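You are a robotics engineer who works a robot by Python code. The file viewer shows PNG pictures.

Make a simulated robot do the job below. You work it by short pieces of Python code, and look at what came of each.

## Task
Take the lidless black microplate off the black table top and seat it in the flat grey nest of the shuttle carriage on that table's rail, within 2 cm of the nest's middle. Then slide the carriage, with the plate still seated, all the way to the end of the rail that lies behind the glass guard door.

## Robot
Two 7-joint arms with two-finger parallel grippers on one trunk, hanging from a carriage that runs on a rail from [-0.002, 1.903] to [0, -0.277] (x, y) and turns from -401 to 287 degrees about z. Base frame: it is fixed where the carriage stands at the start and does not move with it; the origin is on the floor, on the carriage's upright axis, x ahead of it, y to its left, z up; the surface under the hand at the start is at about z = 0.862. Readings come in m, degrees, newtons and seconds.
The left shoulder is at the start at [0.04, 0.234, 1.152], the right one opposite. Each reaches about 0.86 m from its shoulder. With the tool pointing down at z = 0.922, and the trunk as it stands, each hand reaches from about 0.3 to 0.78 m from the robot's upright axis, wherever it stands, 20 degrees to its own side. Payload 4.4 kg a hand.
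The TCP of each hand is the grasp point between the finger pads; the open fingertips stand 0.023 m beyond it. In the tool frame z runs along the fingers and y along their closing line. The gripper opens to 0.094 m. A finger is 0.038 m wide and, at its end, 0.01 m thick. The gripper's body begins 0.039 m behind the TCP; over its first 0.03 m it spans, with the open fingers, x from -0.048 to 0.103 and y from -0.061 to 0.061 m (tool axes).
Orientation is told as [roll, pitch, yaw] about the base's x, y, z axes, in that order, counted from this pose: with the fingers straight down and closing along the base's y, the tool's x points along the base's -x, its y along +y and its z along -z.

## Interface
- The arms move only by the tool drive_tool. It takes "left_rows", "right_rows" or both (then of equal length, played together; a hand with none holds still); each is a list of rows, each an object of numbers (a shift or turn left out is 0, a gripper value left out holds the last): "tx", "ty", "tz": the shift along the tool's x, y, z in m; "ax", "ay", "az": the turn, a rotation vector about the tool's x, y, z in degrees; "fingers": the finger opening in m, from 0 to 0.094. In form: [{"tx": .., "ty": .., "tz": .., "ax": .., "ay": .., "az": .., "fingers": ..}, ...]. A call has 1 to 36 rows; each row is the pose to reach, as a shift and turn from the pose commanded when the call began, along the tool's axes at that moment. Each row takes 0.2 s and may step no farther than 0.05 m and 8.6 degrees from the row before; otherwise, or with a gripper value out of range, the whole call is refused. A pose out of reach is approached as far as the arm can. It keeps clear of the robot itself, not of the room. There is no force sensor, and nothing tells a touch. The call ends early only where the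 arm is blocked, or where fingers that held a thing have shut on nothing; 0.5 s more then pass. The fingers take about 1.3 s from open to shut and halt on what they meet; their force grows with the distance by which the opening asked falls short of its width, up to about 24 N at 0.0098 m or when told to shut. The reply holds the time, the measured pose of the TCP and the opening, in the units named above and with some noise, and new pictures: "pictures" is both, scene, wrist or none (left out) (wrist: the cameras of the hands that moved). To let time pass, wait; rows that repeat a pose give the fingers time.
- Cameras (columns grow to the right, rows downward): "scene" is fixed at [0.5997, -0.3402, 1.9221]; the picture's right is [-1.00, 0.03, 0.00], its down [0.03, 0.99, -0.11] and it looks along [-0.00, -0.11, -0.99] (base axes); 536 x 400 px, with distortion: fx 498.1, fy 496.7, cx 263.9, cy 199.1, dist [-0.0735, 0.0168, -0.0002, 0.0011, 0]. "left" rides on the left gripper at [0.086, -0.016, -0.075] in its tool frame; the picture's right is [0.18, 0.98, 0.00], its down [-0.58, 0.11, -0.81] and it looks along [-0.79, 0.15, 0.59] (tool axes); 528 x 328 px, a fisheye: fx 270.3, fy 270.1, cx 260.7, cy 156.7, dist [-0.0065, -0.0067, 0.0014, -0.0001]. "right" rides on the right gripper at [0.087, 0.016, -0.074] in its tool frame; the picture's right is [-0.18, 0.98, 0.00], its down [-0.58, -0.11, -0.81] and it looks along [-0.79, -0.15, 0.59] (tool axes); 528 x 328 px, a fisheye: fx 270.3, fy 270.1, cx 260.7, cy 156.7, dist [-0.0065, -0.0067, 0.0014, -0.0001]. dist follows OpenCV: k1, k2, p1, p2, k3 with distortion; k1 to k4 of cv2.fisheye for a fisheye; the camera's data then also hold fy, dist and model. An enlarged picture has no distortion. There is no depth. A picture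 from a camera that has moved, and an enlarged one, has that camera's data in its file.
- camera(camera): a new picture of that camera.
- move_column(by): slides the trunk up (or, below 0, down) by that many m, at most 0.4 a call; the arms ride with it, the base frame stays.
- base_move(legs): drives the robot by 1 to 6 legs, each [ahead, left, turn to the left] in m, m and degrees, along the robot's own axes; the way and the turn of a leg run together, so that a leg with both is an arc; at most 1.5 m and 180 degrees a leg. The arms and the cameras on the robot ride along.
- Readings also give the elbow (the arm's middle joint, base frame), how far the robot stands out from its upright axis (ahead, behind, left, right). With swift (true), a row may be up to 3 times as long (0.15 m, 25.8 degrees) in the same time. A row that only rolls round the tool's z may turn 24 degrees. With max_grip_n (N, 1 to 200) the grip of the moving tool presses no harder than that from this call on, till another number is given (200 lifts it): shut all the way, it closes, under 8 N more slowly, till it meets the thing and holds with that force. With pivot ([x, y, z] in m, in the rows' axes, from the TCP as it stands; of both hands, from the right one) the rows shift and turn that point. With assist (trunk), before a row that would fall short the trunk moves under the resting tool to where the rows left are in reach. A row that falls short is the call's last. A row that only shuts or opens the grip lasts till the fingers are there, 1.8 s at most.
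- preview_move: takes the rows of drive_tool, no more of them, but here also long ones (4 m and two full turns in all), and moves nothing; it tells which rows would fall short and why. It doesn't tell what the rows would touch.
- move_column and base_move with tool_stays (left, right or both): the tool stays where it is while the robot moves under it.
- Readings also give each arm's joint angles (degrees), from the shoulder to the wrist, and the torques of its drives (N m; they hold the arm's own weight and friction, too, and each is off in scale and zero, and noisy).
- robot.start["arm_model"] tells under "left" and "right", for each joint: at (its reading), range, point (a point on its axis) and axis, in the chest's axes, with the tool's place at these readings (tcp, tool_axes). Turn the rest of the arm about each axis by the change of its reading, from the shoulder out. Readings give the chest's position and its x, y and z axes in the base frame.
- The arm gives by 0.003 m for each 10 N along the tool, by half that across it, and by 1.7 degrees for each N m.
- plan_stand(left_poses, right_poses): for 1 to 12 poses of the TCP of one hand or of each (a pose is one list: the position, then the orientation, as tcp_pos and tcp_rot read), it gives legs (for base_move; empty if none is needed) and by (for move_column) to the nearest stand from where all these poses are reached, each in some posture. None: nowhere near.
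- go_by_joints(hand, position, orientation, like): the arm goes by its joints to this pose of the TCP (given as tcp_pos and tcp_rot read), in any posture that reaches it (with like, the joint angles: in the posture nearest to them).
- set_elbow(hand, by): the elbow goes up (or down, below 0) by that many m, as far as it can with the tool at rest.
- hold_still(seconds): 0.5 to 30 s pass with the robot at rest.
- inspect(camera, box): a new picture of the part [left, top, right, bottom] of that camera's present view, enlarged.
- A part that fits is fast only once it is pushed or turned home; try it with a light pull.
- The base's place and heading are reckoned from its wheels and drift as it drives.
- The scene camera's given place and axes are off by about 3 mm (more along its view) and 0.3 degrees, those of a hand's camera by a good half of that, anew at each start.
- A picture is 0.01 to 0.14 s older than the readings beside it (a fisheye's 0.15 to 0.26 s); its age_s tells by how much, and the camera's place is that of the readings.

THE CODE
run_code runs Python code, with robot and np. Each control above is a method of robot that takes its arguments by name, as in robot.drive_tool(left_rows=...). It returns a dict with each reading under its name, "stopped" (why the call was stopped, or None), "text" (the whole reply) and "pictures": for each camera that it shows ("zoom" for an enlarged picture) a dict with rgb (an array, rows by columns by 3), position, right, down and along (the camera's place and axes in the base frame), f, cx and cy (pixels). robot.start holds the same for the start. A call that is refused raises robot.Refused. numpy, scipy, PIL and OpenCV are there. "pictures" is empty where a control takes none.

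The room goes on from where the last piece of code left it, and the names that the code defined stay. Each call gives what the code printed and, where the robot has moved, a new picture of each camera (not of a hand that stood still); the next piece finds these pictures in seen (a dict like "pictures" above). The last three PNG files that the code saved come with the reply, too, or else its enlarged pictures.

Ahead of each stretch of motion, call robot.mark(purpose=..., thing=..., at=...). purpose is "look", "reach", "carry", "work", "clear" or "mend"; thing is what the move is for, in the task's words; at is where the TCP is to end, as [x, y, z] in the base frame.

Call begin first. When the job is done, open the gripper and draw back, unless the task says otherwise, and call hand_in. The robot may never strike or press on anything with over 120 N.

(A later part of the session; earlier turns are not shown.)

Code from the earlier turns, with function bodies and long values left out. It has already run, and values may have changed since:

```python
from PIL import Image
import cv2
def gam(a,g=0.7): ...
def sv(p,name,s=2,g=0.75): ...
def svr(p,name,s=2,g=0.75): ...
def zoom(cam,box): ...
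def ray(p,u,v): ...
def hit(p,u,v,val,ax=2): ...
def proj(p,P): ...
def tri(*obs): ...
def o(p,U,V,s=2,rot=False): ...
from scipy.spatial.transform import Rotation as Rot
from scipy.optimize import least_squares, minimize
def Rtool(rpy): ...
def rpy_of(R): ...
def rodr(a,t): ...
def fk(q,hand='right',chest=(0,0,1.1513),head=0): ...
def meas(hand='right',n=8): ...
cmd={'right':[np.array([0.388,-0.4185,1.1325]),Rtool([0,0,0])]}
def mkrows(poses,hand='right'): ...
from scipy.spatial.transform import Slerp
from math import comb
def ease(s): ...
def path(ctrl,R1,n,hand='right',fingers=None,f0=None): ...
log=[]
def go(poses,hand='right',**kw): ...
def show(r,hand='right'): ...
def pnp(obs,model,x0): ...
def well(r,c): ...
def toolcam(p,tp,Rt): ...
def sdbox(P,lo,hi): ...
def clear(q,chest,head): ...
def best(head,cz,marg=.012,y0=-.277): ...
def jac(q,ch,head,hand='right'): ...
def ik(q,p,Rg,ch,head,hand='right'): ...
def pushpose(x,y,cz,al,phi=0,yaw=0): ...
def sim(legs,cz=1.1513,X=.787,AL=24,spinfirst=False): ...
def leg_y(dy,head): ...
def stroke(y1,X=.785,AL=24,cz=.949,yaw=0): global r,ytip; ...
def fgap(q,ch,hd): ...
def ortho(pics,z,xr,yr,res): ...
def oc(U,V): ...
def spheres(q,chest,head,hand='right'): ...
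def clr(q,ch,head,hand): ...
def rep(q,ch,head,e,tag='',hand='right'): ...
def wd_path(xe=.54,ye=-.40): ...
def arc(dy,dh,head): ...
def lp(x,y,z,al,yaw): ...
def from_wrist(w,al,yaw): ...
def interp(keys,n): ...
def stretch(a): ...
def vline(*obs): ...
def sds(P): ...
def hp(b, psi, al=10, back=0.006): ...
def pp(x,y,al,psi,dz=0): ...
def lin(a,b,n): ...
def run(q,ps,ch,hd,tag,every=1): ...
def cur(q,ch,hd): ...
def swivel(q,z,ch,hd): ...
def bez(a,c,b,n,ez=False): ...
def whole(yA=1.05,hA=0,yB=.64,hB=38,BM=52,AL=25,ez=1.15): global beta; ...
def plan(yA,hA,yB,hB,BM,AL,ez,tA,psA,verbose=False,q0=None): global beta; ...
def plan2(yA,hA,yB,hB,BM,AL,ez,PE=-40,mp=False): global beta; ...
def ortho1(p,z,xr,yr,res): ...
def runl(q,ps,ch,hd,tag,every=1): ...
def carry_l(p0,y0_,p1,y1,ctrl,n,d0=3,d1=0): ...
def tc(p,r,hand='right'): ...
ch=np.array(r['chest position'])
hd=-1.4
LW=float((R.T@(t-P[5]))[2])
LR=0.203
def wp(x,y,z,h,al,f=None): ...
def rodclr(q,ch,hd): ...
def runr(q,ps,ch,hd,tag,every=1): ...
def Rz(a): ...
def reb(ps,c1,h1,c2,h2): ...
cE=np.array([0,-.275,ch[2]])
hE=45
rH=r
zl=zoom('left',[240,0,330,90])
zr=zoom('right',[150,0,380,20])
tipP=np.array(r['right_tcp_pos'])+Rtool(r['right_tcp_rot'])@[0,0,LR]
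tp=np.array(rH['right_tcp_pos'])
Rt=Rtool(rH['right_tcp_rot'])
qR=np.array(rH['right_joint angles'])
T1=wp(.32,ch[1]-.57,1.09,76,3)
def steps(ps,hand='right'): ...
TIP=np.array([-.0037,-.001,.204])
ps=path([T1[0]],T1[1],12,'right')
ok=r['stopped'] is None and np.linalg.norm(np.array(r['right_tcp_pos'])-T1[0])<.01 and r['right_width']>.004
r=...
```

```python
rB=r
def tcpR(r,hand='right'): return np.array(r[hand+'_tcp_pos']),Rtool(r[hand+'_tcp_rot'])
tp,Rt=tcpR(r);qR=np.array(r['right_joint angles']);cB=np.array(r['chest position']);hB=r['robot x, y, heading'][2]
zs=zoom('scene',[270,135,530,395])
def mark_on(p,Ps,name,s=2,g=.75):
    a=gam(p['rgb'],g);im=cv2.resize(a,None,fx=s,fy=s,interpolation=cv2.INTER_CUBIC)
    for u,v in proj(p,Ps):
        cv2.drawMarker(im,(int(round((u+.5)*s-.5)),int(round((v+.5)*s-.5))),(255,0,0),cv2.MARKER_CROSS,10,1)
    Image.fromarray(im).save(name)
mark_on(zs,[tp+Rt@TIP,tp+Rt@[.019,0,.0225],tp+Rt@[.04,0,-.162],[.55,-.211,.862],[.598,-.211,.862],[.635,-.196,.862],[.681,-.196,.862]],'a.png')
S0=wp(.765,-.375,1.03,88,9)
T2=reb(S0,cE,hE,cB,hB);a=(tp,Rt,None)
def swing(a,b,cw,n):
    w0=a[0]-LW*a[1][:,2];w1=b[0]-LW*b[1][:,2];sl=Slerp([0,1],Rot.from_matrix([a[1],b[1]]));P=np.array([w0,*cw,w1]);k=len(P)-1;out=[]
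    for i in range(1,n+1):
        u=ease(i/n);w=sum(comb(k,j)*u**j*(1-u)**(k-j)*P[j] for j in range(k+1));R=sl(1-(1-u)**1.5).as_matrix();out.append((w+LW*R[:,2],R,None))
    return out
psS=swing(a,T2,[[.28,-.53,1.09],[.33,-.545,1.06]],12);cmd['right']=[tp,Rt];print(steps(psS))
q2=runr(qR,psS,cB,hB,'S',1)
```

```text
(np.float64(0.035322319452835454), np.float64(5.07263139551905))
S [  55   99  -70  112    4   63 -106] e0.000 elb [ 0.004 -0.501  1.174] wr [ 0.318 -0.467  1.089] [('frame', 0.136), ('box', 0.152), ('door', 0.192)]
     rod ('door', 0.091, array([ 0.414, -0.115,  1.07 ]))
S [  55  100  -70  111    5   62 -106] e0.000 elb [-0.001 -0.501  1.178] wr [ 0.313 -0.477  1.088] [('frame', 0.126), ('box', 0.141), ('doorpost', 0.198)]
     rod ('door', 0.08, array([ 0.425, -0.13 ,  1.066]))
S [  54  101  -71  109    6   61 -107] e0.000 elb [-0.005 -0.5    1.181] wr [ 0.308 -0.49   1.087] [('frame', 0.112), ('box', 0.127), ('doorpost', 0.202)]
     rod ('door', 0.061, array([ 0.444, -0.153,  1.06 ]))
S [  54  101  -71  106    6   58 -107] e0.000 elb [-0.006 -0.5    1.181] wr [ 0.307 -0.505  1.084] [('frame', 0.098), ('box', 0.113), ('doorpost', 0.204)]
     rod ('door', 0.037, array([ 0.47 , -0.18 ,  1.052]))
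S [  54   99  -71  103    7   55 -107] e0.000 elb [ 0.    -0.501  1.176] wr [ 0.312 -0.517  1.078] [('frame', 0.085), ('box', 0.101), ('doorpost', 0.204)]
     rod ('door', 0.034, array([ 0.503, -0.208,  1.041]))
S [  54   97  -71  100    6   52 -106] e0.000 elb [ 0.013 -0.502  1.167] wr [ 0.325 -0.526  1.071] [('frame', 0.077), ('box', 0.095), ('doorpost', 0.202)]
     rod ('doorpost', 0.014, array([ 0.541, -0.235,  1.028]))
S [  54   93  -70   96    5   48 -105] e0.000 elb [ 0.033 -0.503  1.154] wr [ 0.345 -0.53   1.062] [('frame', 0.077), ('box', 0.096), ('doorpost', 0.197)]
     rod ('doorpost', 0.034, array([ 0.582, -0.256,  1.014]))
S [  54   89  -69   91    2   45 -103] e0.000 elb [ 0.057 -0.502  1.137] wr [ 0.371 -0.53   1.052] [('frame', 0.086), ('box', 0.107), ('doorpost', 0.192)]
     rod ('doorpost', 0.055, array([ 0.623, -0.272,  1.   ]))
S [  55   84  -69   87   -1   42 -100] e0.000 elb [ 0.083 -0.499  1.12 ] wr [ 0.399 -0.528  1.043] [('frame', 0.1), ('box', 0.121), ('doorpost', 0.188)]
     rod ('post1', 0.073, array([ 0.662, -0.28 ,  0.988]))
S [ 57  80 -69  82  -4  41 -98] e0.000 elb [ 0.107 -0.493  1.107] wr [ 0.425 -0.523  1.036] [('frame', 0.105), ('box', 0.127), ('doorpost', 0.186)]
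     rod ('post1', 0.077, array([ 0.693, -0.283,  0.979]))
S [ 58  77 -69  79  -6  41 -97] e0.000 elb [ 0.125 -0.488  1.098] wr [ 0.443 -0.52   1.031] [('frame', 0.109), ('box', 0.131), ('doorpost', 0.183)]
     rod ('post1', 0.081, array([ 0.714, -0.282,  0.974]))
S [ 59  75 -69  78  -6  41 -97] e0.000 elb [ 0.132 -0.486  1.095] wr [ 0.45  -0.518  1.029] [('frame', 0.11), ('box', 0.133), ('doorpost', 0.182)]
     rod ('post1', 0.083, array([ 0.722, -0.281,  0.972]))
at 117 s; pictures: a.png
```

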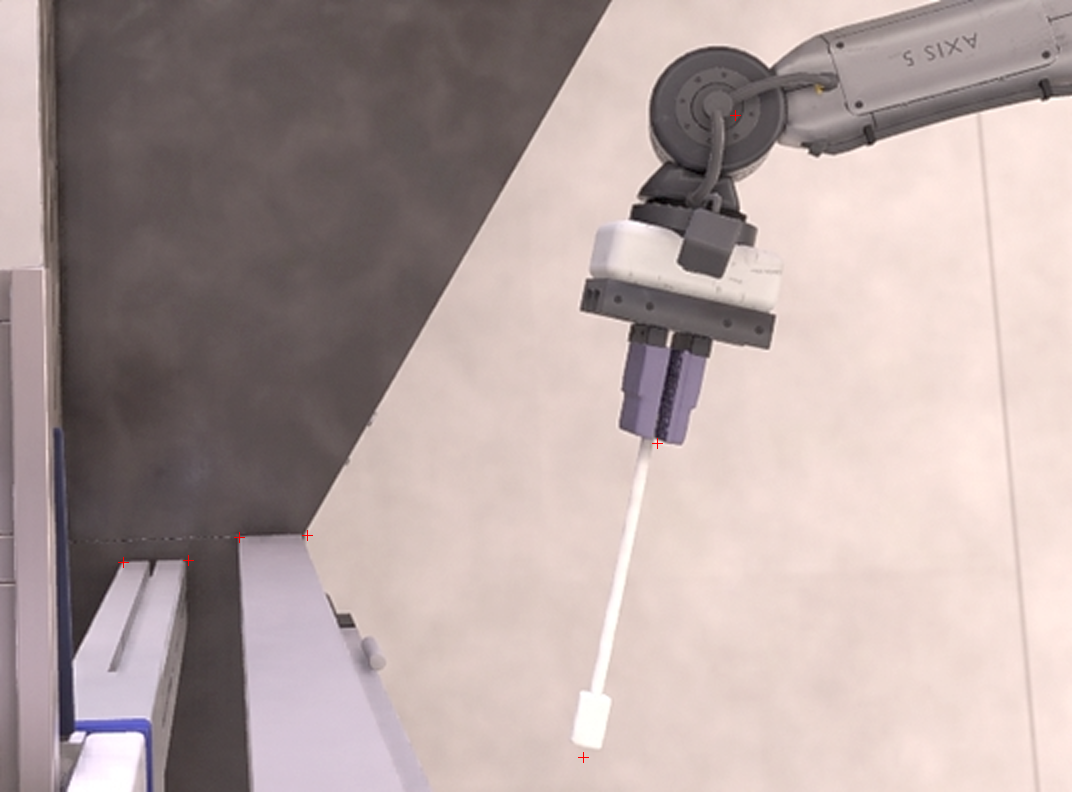

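```python
psS=swing(a,T2,[[.275,-.55,1.09],[.325,-.565,1.07]],12);print(steps(psS))
q=qR
for p,R,_ in psS:
    q,e=ik(q,p,R,cB,hB);c=clr(q,cB,hB,'right');print(round(min(c.values()),3),rodclr(q,cB,hB)[:2],end=' | ')
print()
robot.mark(purpose='carry',thing='white rod, into the open side of the shuttle guard',at=[float(v) for v in S0[0]])
r=go(psS,'right');rS=r
q2=np.array(r['right_joint angles']);cB2=np.array(r['chest position'])
for s in np.linspace(0,1,9)[1:]:
    c2=cB2+(cE-cB2)*s;h2=hB+(hE-hB)*s;rep(q2,c2,h2,0,'A%.2f'%s);print('     rod',rodclr(q2,c2,h2))
pr=zoom('right',[0,0,528,328]);sv(pr,'b.png',2)
print(arc(-.275-.1081,46.8,hB))
```

```text
(np.float64(0.03555052529169232), np.float64(5.07263139551905))
0.135 ('door', 0.091) | 0.122 ('door', 0.081) | 0.105 ('door', 0.063) | 0.088 ('door', 0.044) | 0.074 ('doorpost', 0.041) | 0.065 ('doorpost', 0.03) | 0.065 ('doorpost', 0.048) | 0.076 ('doorpost', 0.064) | 0.093 ('post1', 0.081) | 0.103 ('post1', 0.08) | 0.108 ('post1', 0.082) | 0.11 ('post1', 0.083) | 
stopped: None t 119.8
  right_tcp_pos [0.5697, -0.4156, 1.0013]
  right_tcp_rot [-0.2, 80.9, -138.7]
  right_width 0.0061
  right_joint angles [56.4, 75.4, -66.6, 77.6, -7.6, 41.3, -96.0]
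  right_joint torques [13.77, 11.19, 9.04, -0.04, 0.62, 0.25, -0.03]
  right_elbow [0.1321, -0.4869, 1.091]
  robot x, y, heading [0.0002, 0.1077, -1.8]
  chest position [-0.0011, 0.1077, 1.1496]
A0.12 [ 56  75 -67  78  -8  41 -96] e0.000 elb [ 0.189 -0.518  1.092] wr [ 0.51  -0.52   1.028] [('frame', 0.088), ('box', 0.107), ('doorpost', 0.174)]
     rod ('post1', 0.085, array([ 0.755, -0.257,  0.97 ]))
A0.25 [ 56  75 -67  78  -8  41 -96] e0.000 elb [ 0.247 -0.543  1.093] wr [ 0.566 -0.513  1.029] [('frame', 0.072), ('box', 0.076), ('post1', 0.168)]
     rod ('post2', 0.083, array([ 0.784, -0.226,  0.97 ]))
A0.38 [ 56  75 -67  78  -8  41 -96] e0.000 elb [ 0.302 -0.563  1.093] wr [ 0.617 -0.5    1.029] [('frame', 0.048), ('box', 0.049), ('post1', 0.147)]
     rod ('post2', 0.058, array([ 0.804, -0.192,  0.971]))
A0.50 [ 56  75 -67  78  -8  41 -96] e0.000 elb [ 0.355 -0.577  1.093] wr [ 0.661 -0.483  1.029] [('box', 0.052), ('frame', 0.054), ('post1', 0.13)]
     rod ('block', 0.032, array([ 0.816, -0.157,  0.971]))
A0.62 [ 56  75 -67  78  -8  41 -96] e0.000 elb [ 0.403 -0.586  1.093] wr [ 0.699 -0.461  1.029] [('frame', 0.067), ('box', 0.069), ('post1', 0.116)]
     rod ('block', 0.026, array([ 0.819, -0.122,  0.971]))
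A0.75 [ 56  75 -67  78  -8  41 -96] e0.000 elb [ 0.448 -0.59   1.093] wr [ 0.729 -0.436  1.029] [('frame', 0.083), ('box', 0.087), ('post1', 0.103)]
     rod ('block', 0.031, array([ 0.814, -0.086,  0.971]))
A0.88 [ 56  75 -67  78  -8  41 -96] e0.000 elb [ 0.487 -0.59   1.093] wr [ 0.751 -0.408  1.029] [('post1', 0.091), ('post2', 0.095), ('frame', 0.1)]
     rod ('block', 0.044, array([ 0.8  , -0.051,  0.971]))
A1.00 [ 56  75 -67  78  -8  41 -96] e0.000 elb [ 0.522 -0.587  1.093] wr [ 0.766 -0.379  1.029] [('post1', 0.072), ('post2', 0.083), ('block', 0.1)]
     rod ('block', 0.065, array([ 0.779, -0.018,  0.971]))
[0.012033461802830948, -0.3829109632761118, 46.8]
at 120 s; pictures: scene, right, b.png
```

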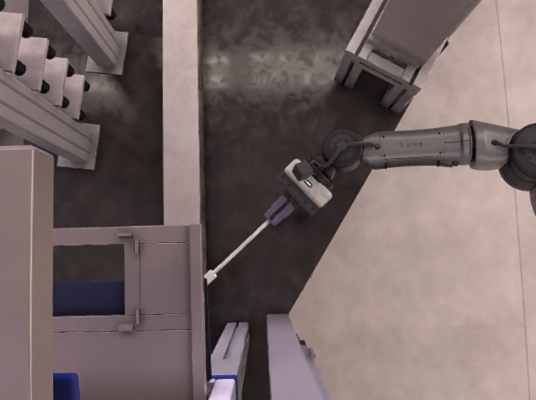

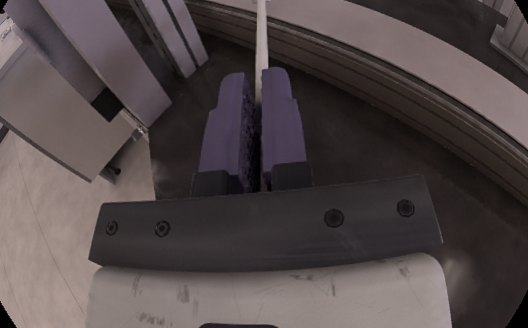

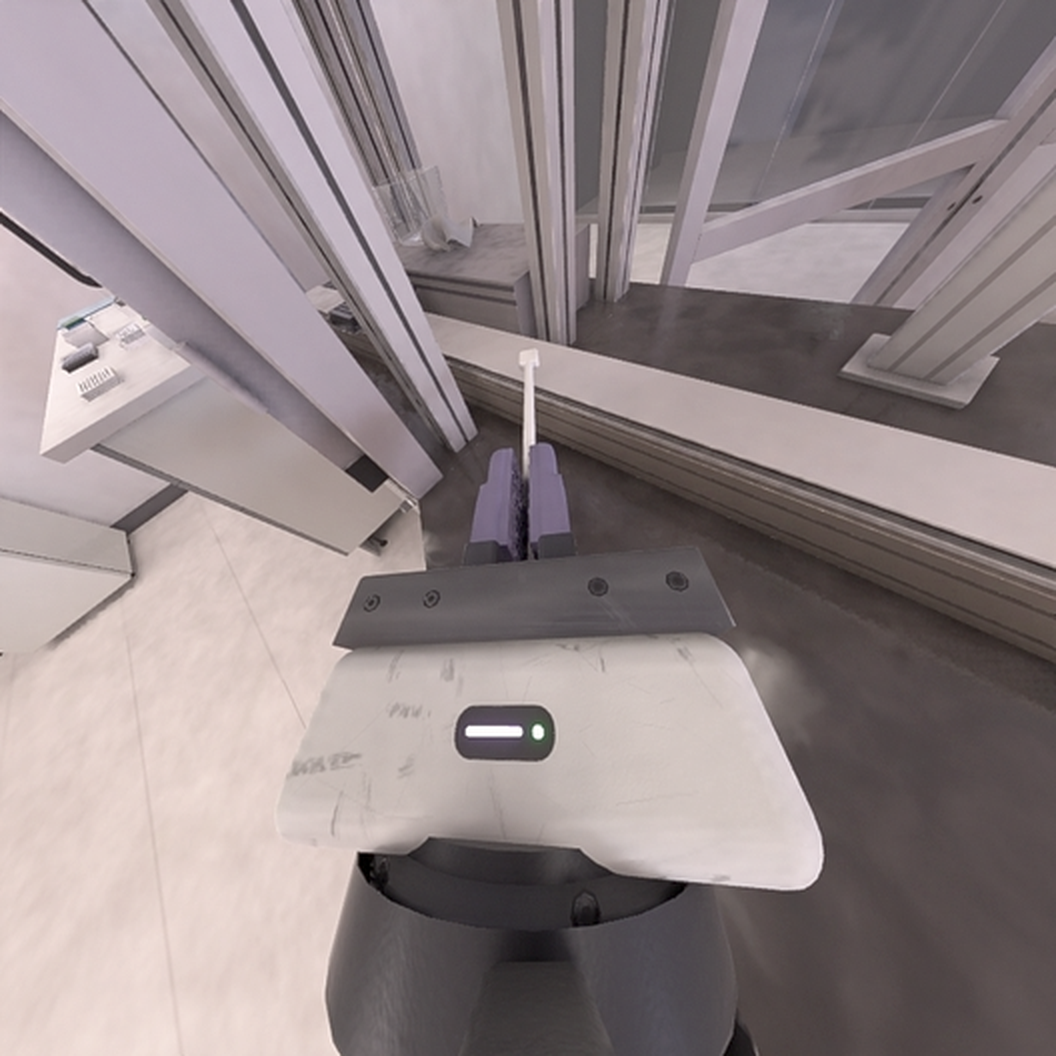

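```python
r=robot.base_move(legs=[arc(-.405,47,hB)]);log.append(r);show(r);rA=r
cmd['right']=list(tcpR(r));cmd['left']=list(tcpR(r,'left'))
print(r['text'][:300])
q=np.array(r['right_joint angles']);rep(q,np.array(r['chest position']),r['robot x, y, heading'][2],0);tp,Rt=tcpR(r);print(tp+Rt@TIP)
pr=zoom('right',[0,0,528,328]);sv(pr,'b.png',2)
zr=zoom('right',[150,0,380,20]);sv(zr,'c.png',2)
```

```text
stopped: None t 122.6
  right_tcp_pos [0.7708, -0.2035, 1.0032]
  right_tcp_rot [-0.3, 80.9, -92.7]
  right_width 0.0061
  right_joint angles [56.4, 75.4, -66.6, 77.7, -7.6, 41.4, -95.9]
  right_joint torques [13.72, 10.98, 9.12, -0.05, 0.72, 0.18, -0.12]
  right_elbow [0.5186, -0.5701, 1.0923]
  robot x, y, heading [-0.0014, -0.2518, 44.2]
  chest position [-0.0011, -0.2529, 1.1487]
time_s: 122.6
left_tcp_pos: [0.1148, 0.0226, 1.1998]
left_tcp_rot: [0.0, 0.0, -24.4]
left_width: 0.0298
left_joint angles: [111.4, 35.2, -67.3, 133.2, 127.4, -101.4, 36.8]
left_joint torques: [15.34, -0.2, 8.66, -5.75, -0.09, 0.1, 0.07]
left_elbow: [-0.0598, 0.2854, 1.2823]
right_tcp_pos: [0.7708, -
 [ 56  75 -67  78  -8  41 -96] e0.000 elb [ 0.516 -0.572  1.091] wr [ 0.763 -0.367  1.027] [('post1', 0.061), ('post2', 0.076), ('block', 0.094)]
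[ 0.7782 -0.0028  0.9673]
at 123 s; pictures: scene, right, left, b.png, c.png
```

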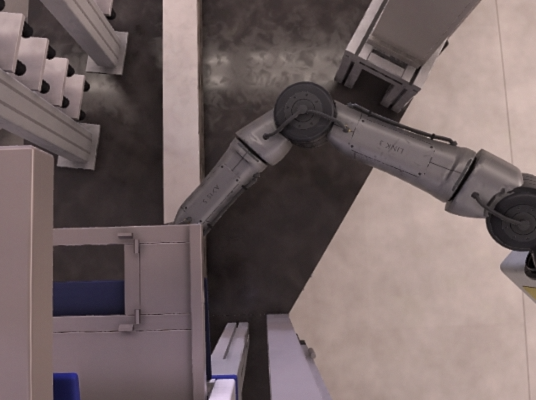

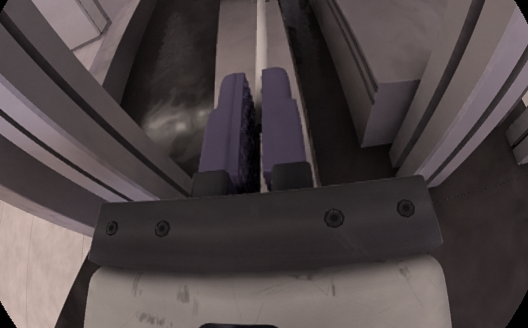

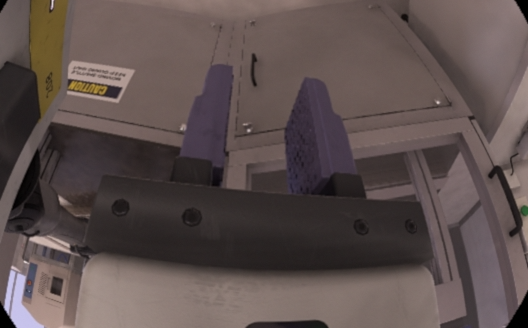

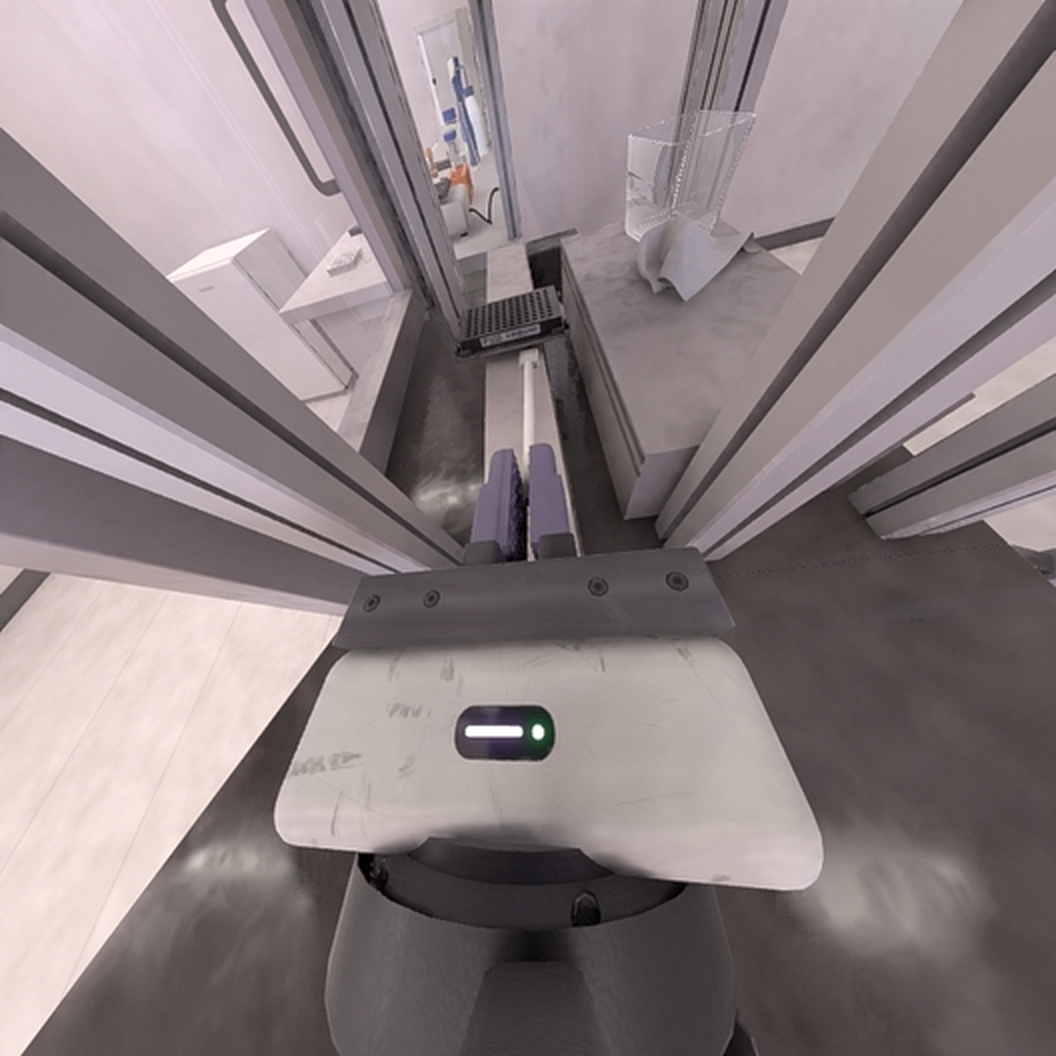

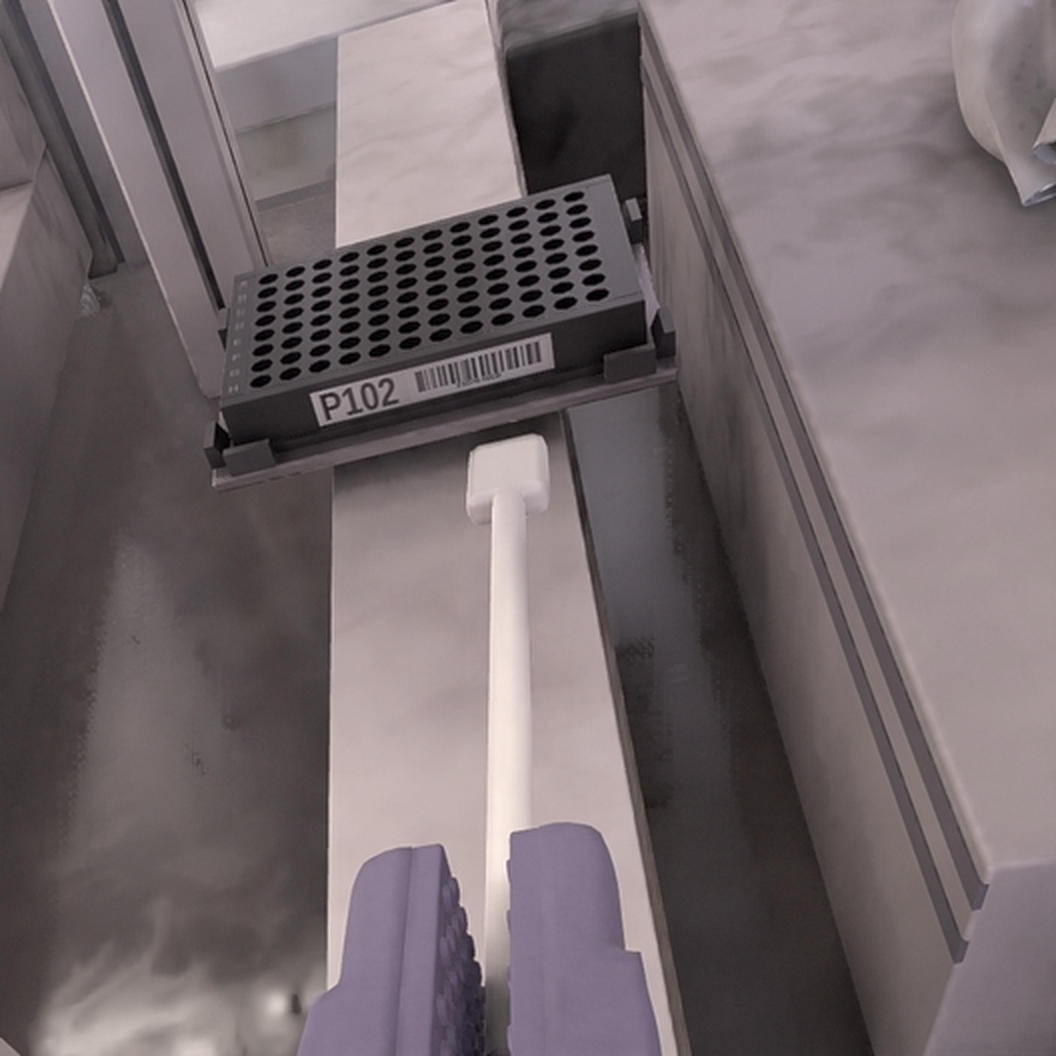

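```python
for uv in ((214,476),(675,366)): print('nest',hit(*o(zr,*uv),.9395))
for uv in ((221,405),(645,297),(610,175),(234,276)): print('plate',hit(*o(zr,*uv),.954))
for uv in ((329,980),(331,470),(337,38),(560,415),(680,1050)): print('rail',hit(*o(zr,*uv),.928))
print('block',hit(*o(zr,990,868),.955))
for uv in ((655,535),(700,560),(623,519)): print('post2/block foot',hit(*o(pr,*uv),.862))
plf=seen['left'];print(proj(plf,[[.692,.068,.94],[.692,.165,.94],[.692,.27,.94],[.692,.37,.94],tp+Rt@TIP]))
zl=zoom('left',[330,100,500,270]);svr(zl,'c.png',2)
zs=zoom('scene',[150,60,400,310]);P=fk(q,'right',np.array(r['chest position']),44.2)[2]
mark_on(zs,[np.array(r['right_elbow'])+[0,0,.045],P[5]+[0,0,.04]],'a.png')
```

```text
nest [0.688  0.0735 0.9395]
nest [0.8281 0.0708 0.9395]
plate [0.6964 0.0801 0.954 ]
plate [0.8215 0.079  0.954 ]
plate [0.8211 0.1588 0.954 ]
plate [0.6958 0.1609 0.954 ]
rail [ 0.7228 -0.1186  0.928 ]
rail [0.7212 0.0843 0.928 ]
rail [0.7203 0.4604 0.928 ]
rail [0.7944 0.0835 0.928 ]
rail [ 0.7959 -0.1517  0.928 ]
block [ 0.8511 -0.1427  0.955 ]
post2/block foot [ 0.874  -0.1662  0.862 ]
post2/block foot [ 0.9041 -0.1963  0.862 ]
post2/block foot [ 0.849  -0.1437  0.862 ]
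[[327.2586 195.8283]
 [361.8953 190.8121]
 [397.6113 185.0324]
 [428.9385 179.4211]
 [305.3721 220.009 ]]
at 123 s; pictures: c.png, a.png
```

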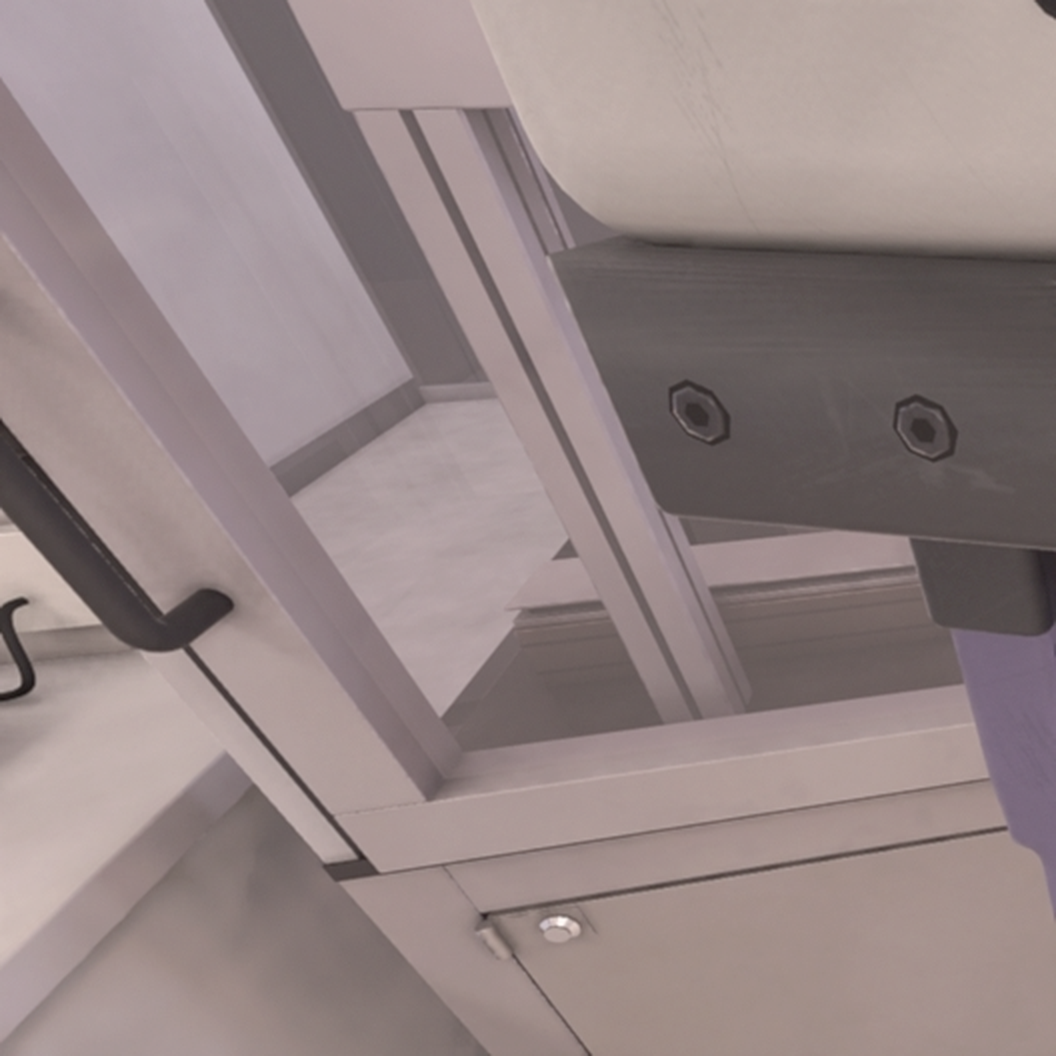

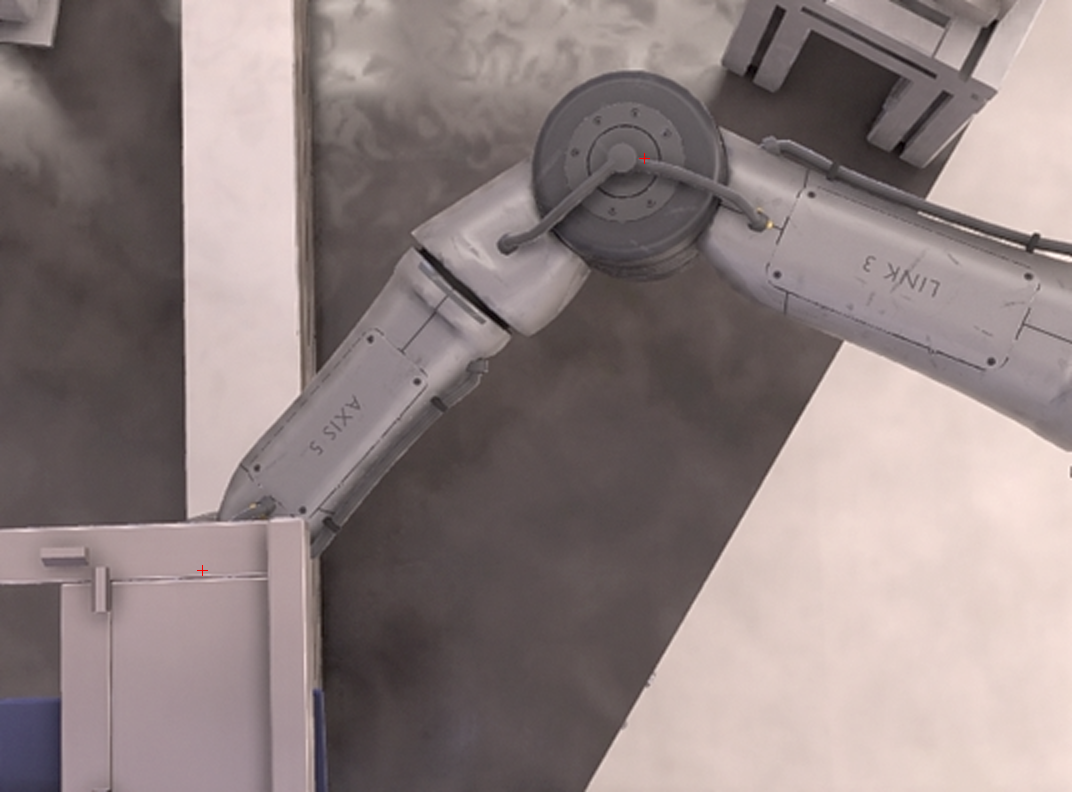

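```python
def rodpose(x,y,z,h,al):
    R=pushpose(0,0,0,al,90,h-90)[1];return (np.array([x,y,z])-R@TIP,R,None)
zrA=zr
C0=rodpose(.779,.062,.9395,88.5,11)
robot.mark(purpose='reach',thing='shuttle carriage (rear edge of its nest, with the rod)',at=[float(v) for v in C0[0]])
r=go(path([C0[0]-[0,.02,0],C0[0]],C0[1],5));rC=r
tp,Rt=tcpR(r);print(tp+Rt@TIP)
zr=zoom('right',[215,0,315,4]);sv(zr,'c.png',2);print(zr['f'])
zr2=zoom('right',[150,0,380,20]);sv(zr2,'b.png',2)
```

```text
stopped: None t 124.0
  right_tcp_pos [0.7763, -0.1389, 0.9811]
  right_tcp_rot [-0.2, 79.1, -91.6]
  right_width 0.0061
  right_joint angles [60.1, 66.5, -68.9, 72.4, -14.3, 38.9, -92.0]
  right_joint torques [17.28, 8.77, 8.61, -0.03, 0.49, 0.23, -0.03]
  right_elbow [0.5398, -0.5181, 1.0714]
  robot x, y, heading [-0.0013, -0.2522, 44.2]
  chest position [-0.0009, -0.2532, 1.1487]
[0.7802 0.0607 0.9389]
1240.9
at 124 s; pictures: scene, right, c.png, b.png
```

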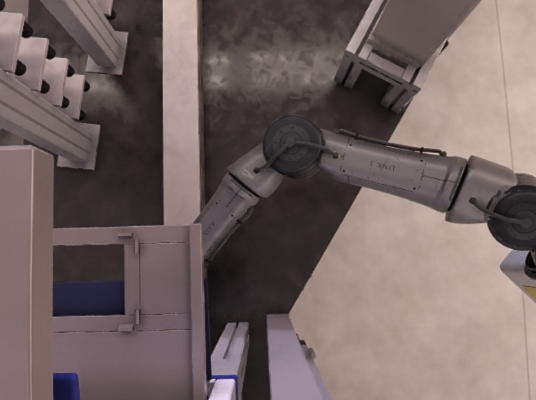

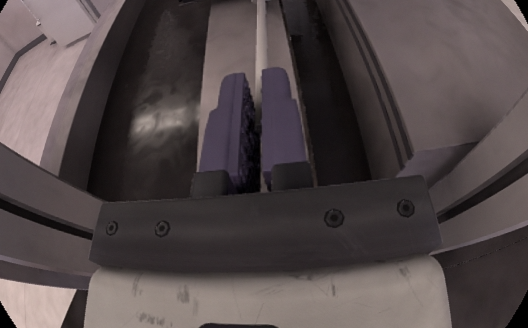

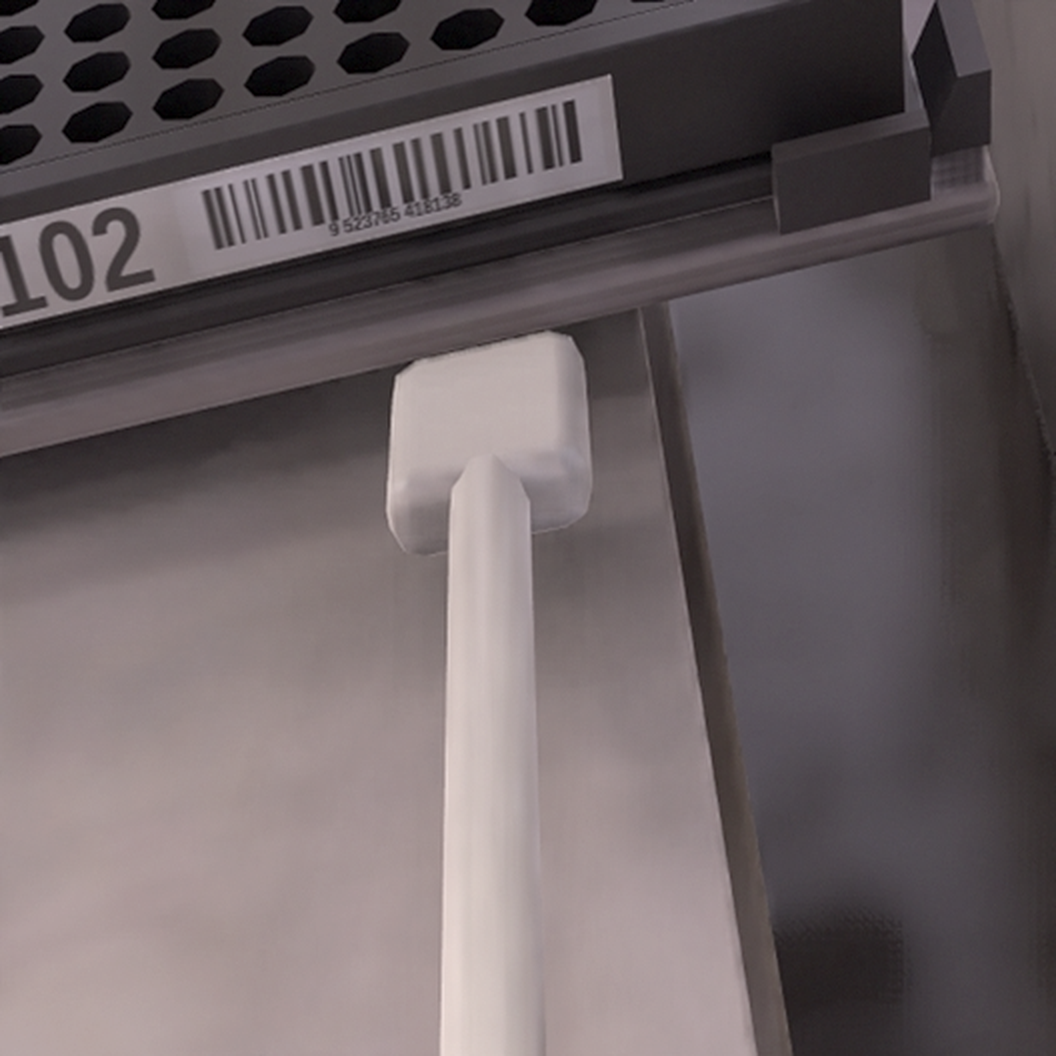

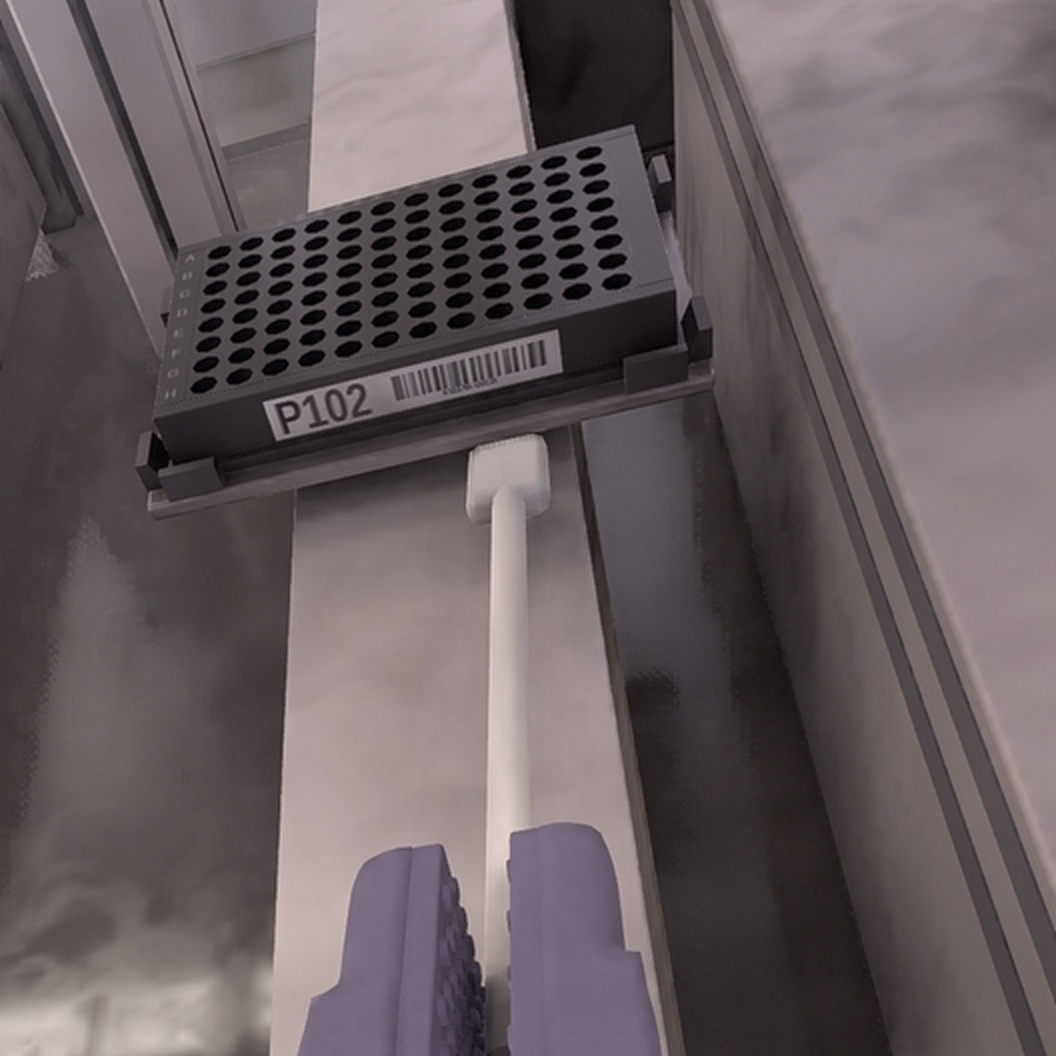

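```python
Wm=np.array([[-.0495,-.0315,0],[.0495,-.0315,0],[-.0495,.0315,0],[.0495,.0315,0]])
def platefit(p,uvs,y0):
    uv=np.array([o(p,*a)[1:] for a in uvs])
    f=lambda x:(proj(p,Wm@Rz(x[3]).T+x[:3])-uv).ravel()
    s=least_squares(f,[.76,y0,.954,0],x_scale=[.001]*3+[1]);return s.x,np.abs(s.fun).max()
x,e=platefit(zr2,[(203,386),(616,282),(216,254),(589,153)],.12);print(x,e)
ye=x[1]-.0485
print('edge top',hit(*o(zr,480,305),ye,1),'edge bottom',hit(*o(zr,480,345),ye,1))
print('head top',hit(*o(zr,480,347),(tp+Rt@[0,0,.2015])[1],1))
print(tri(o(zrA,675,366),o(zr2,712,374)),tri(o(zrA,214,476),o(zr2,149,502)))
```

```text
[0.7613 0.1133 0.956  0.2079] 0.9511512333050689
edge top [0.7818 0.0648 0.9419] edge bottom [0.7811 0.0648 0.9384]
head top [0.7813 0.0589 0.9414]
(array([0.8251, 0.0397, 0.9547]), [0.0011, 0.0011]) (array([0.6838, 0.0893, 0.9312]), [0.0008, 0.0008])
at 124 s; pictures: none, as the robot has not moved
```

```python
q0=np.array(rC['right_joint angles']);c0=np.array(rC['chest position']);h0=44.2
def sim_base(q,pose,c0,h0,c1,h1,n=8):
    for s in np.linspace(0,1,n+1)[1:]: q,e=ik(q,pose[0],pose[1],c0+(c1-c0)*s,h0+(h1-h0)*s)
    return q,e
def sim_push(q,y0,y1,c,h,x0=.779,x1=.785,hh=(88.5,90),al=11,z=.942):
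    for s in np.linspace(0,1,10)[1:]:
        P=rodpose(x0+(x1-x0)*s,y0+(y1-y0)*s,z,hh[0]+(hh[1]-hh[0])*s,al);q,e=ik(q,P[0],P[1],c,h)
    return q,e,P
for yt in (.062,.17):
  for h1 in (56,64,72,80):
    for dz in (0,-.12):
        c1=np.array([0,-.276,c0[2]+dz])
        q,e,P=sim_push(q0,.062,yt,c0,h0,.779,.779,(88.5,88.5))
        q,e=sim_base(q,P,c0,h0,c1,h1);rep(q,c1,h1,e,'turn@%.2f h%d dz%.2f'%(yt,h1,dz))
        q,e,P=sim_push(q,yt,.27,c1,h1);rep(q,c1,h1,e,'         end')
```

```text
turn@0.06 h56 dz0.00 [  47   83  -64   81    2   35 -103] e0.000 elb [ 0.558 -0.527  1.109] wr [ 0.771 -0.296  1.016] [('post1', 0.034), ('post2', 0.042), ('block', 0.055)]
         end [ 68  53 -72  55 -19  34 -87] e0.000 elb [ 0.581 -0.339  1.064] wr [ 0.786 -0.089  1.016] [('post1', -0.02), ('block', 0.023), ('doorpost', 0.024)]
turn@0.06 h56 dz-0.12 [ 68  87 -69  85 -19  36 -76] e0.000 elb [ 0.553 -0.541  1.021] wr [ 0.771 -0.296  1.016] [('post1', 0.034), ('post2', 0.042), ('block', 0.055)]
         end [ 79  57 -73  60 -36  35 -65] e0.000 elb [ 0.59  -0.35   0.995] wr [ 0.786 -0.089  1.016] [('post1', -0.013), ('block', 0.023), ('doorpost', 0.033)]
turn@0.06 h64 dz0.00 [  40   96  -69   85   27   38 -121] e0.000 elb [ 0.567 -0.505  1.163] wr [ 0.771 -0.296  1.016] [('post1', 0.034), ('post2', 0.042), ('block', 0.055)]
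         end [ 61  67 -68  64 -13  30 -90] e0.000 elb [ 0.597 -0.348  1.075] wr [ 0.786 -0.089  1.016] [('post1', -0.011), ('block', 0.023), ('doorpost', 0.036)]
turn@0.06 h64 dz-0.12 [ 59 101 -68  89  -1  35 -89] e0.000 elb [ 0.55  -0.534  1.061] wr [ 0.771 -0.296  1.016] [('post1', 0.034), ('post2', 0.042), ('block', 0.055)]
         end [ 69  70 -61  69 -40  33 -61] e0.000 elb [ 0.601 -0.357  0.988] wr [ 0.786 -0.089  1.016] [('post1', -0.007), ('block', 0.023), ('doorpost', 0.042)]
turn@0.06 h72 dz0.00 [  41  106  -82   87   43   46 -134] e0.000 elb [ 0.571 -0.469  1.209] wr [ 0.771 -0.296  1.016] [('post1', 0.034), ('post2', 0.042), ('block', 0.055)]
         end [  50   80  -64   70    3   29 -101] e0.000 elb [ 0.606 -0.348  1.1  ] wr [ 0.786 -0.089  1.016] [('post1', -0.008), ('block', 0.023), ('doorpost', 0.041)]
turn@0.06 h72 dz-0.12 [  57  114  -76   91   16   39 -103] e0.000 elb [ 0.542 -0.514  1.103] wr [ 0.771 -0.296  1.016] [('post1', 0.034), ('post2', 0.042), ('block', 0.055)]
         end [ 49  83 -45  75 -33  31 -64] e0.000 elb [ 0.606 -0.362  1.001] wr [ 0.786 -0.089  1.015] [('post1', -0.004), ('block', 0.023), ('doorpost', 0.047)]
turn@0.06 h80 dz0.00 [  44  115  -96   88   52   54 -140] e0.000 elb [ 0.57  -0.427  1.238] wr [ 0.771 -0.296  1.016] [('post1', 0.034), ('post2', 0.042), ('block', 0.055)]
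         end [  41   93  -68   75   31   32 -121] e0.000 elb [ 0.61  -0.329  1.15 ] wr [ 0.786 -0.089  1.016] [('post1', -0.01), ('block', 0.023), ('doorpost', 0.036)]
turn@0.06 h80 dz-0.12 [  57  125  -85   92   27   44 -111] e0.000 elb [ 0.532 -0.487  1.132] wr [ 0.771 -0.296  1.016] [('post1', 0.034), ('post2', 0.042), ('block', 0.055)]
         end [ 38 100 -52  79   9  29 -94] e0.000 elb [ 0.603 -0.353  1.075] wr [ 0.786 -0.089  1.016] [('post1', -0.008), ('block', 0.023), ('doorpost', 0.041)]
turn@0.17 h56 dz0.00 [ 59  69 -67  73 -13  29 -90] e0.000 elb [ 0.578 -0.446  1.076] wr [ 0.771 -0.188  1.016] [('block', 0.033), ('post1', 0.038), ('post2', 0.05)]
         end [ 68  53 -72  55 -19  34 -87] e0.000 elb [ 0.581 -0.339  1.064] wr [ 0.786 -0.089  1.016] [('post1', -0.02), ('block', 0.023), ('doorpost', 0.024)]
turn@0.17 h56 dz-0.12 [ 81  73 -79  78 -27  30 -69] e0.000 elb [ 0.583 -0.456  1.012] wr [ 0.771 -0.188  1.016] [('block', 0.033), ('post1', 0.038), ('post2', 0.05)]
         end [ 83  57 -80  60 -29  34 -69] e0.000 elb [ 0.591 -0.351  1.007] wr [ 0.786 -0.089  1.016] [('post1', -0.012), ('block', 0.023), ('doorpost', 0.034)]
turn@0.17 h64 dz0.00 [  45   82  -60   79    3   28 -102] e0.000 elb [ 0.587 -0.444  1.104] wr [ 0.771 -0.188  1.016] [('block', 0.033), ('post1', 0.038), ('post2', 0.05)]
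         end [ 60  67 -67  64 -14  30 -90] e0.000 elb [ 0.596 -0.349  1.073] wr [ 0.786 -0.089  1.016] [('post1', -0.011), ('block', 0.023), ('doorpost', 0.036)]
turn@0.17 h64 dz-0.12 [ 73  87 -74  84 -22  29 -72] e0.000 elb [ 0.586 -0.458  1.022] wr [ 0.77  -0.188  1.015] [('block', 0.033), ('post1', 0.038), ('post2', 0.05)]
         end [ 78  71 -75  69 -30  31 -67] e0.000 elb [ 0.603 -0.359  1.006] wr [ 0.786 -0.089  1.015] [('post1', -0.006), ('block', 0.023), ('doorpost', 0.044)]
turn@0.17 h72 dz0.00 [  35   96  -64   83   34   32 -126] e0.000 elb [ 0.594 -0.421  1.164] wr [ 0.771 -0.188  1.016] [('block', 0.033), ('post1', 0.037), ('post2', 0.05)]
         end [ 46  80 -59  70   0  29 -99] e0.000 elb [ 0.605 -0.349  1.096] wr [ 0.786 -0.089  1.016] [('post1', -0.008), ('block', 0.023), ('doorpost', 0.041)]
turn@0.17 h72 dz-0.12 [ 64 100 -72  88  -5  28 -85] e0.000 elb [ 0.582 -0.453  1.053] wr [ 0.771 -0.188  1.016] [('block', 0.033), ('post1', 0.038), ('post2', 0.05)]
         end [ 65  84 -64  75 -27  30 -69] e0.000 elb [ 0.607 -0.362  1.013] wr [ 0.786 -0.089  1.016] [('post1', -0.003), ('block', 0.023), ('doorpost', 0.047)]
turn@0.17 h80 dz0.00 [  37  106  -80   86   53   42 -138] e0.000 elb [ 0.593 -0.381  1.212] wr [ 0.771 -0.188  1.016] [('post1', 0.031), ('block', 0.033), ('post2', 0.05)]
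         end [  35   93  -63   75   33   32 -122] e0.000 elb [ 0.61  -0.328  1.152] wr [ 0.786 -0.089  1.016] [('post1', -0.01), ('block', 0.023), ('doorpost', 0.036)]
turn@0.17 h80 dz-0.12 [ 62 113 -78  90  13  31 -99] e0.000 elb [ 0.572 -0.438  1.089] wr [ 0.77  -0.188  1.016] [('block', 0.033), ('post1', 0.037), ('post2', 0.05)]
         end [ 51  99 -61  79   0  28 -87] e0.000 elb [ 0.604 -0.357  1.059] wr [ 0.786 -0.089  1.016] [('post1', -0.006), ('block', 0.023), ('doorpost', 0.043)]
at 124 s; pictures: none, as the robot has not moved
```

```python
def rstroke(P,n):
    global r
    ps=lin((cmd['right'][0],cmd['right'][1]),P,n)
    r=robot.drive_tool(right_rows=mkrows(ps));log.append(r);cmd['right']=[P[0],P[1]]
    tp,Rt=tcpR(r);err=tp-P[0];print('tip',(tp+Rt@TIP).round(4),'err',err.round(4),r['right_width'],r['right_joint torques'],r['stopped'])
    return r['stopped'] is None and err[1]>-.0035 and np.abs(err).max()<.006
robot.mark(purpose='work',thing='shuttle carriage (slide it to the rail end behind the guard door)',at=[.785,.07,.985])
print(rstroke(rodpose(.779,.092,.9425,88.5,11),3))
zr=zoom('right',[215,0,315,4]);sv(zr,'c.png',2)
zr2=zoom('right',[150,0,380,20]);sv(zr2,'b.png',2)
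```

```text
tip [0.7796 0.0935 0.9412] err [ 0.0009  0.0016 -0.001 ] 0.0061 [17.46, 7.48, 8.81, 0.35, 0.64, 0.03, -0.13] None
True
at 125 s; pictures: scene, right, c.png, b.png
```

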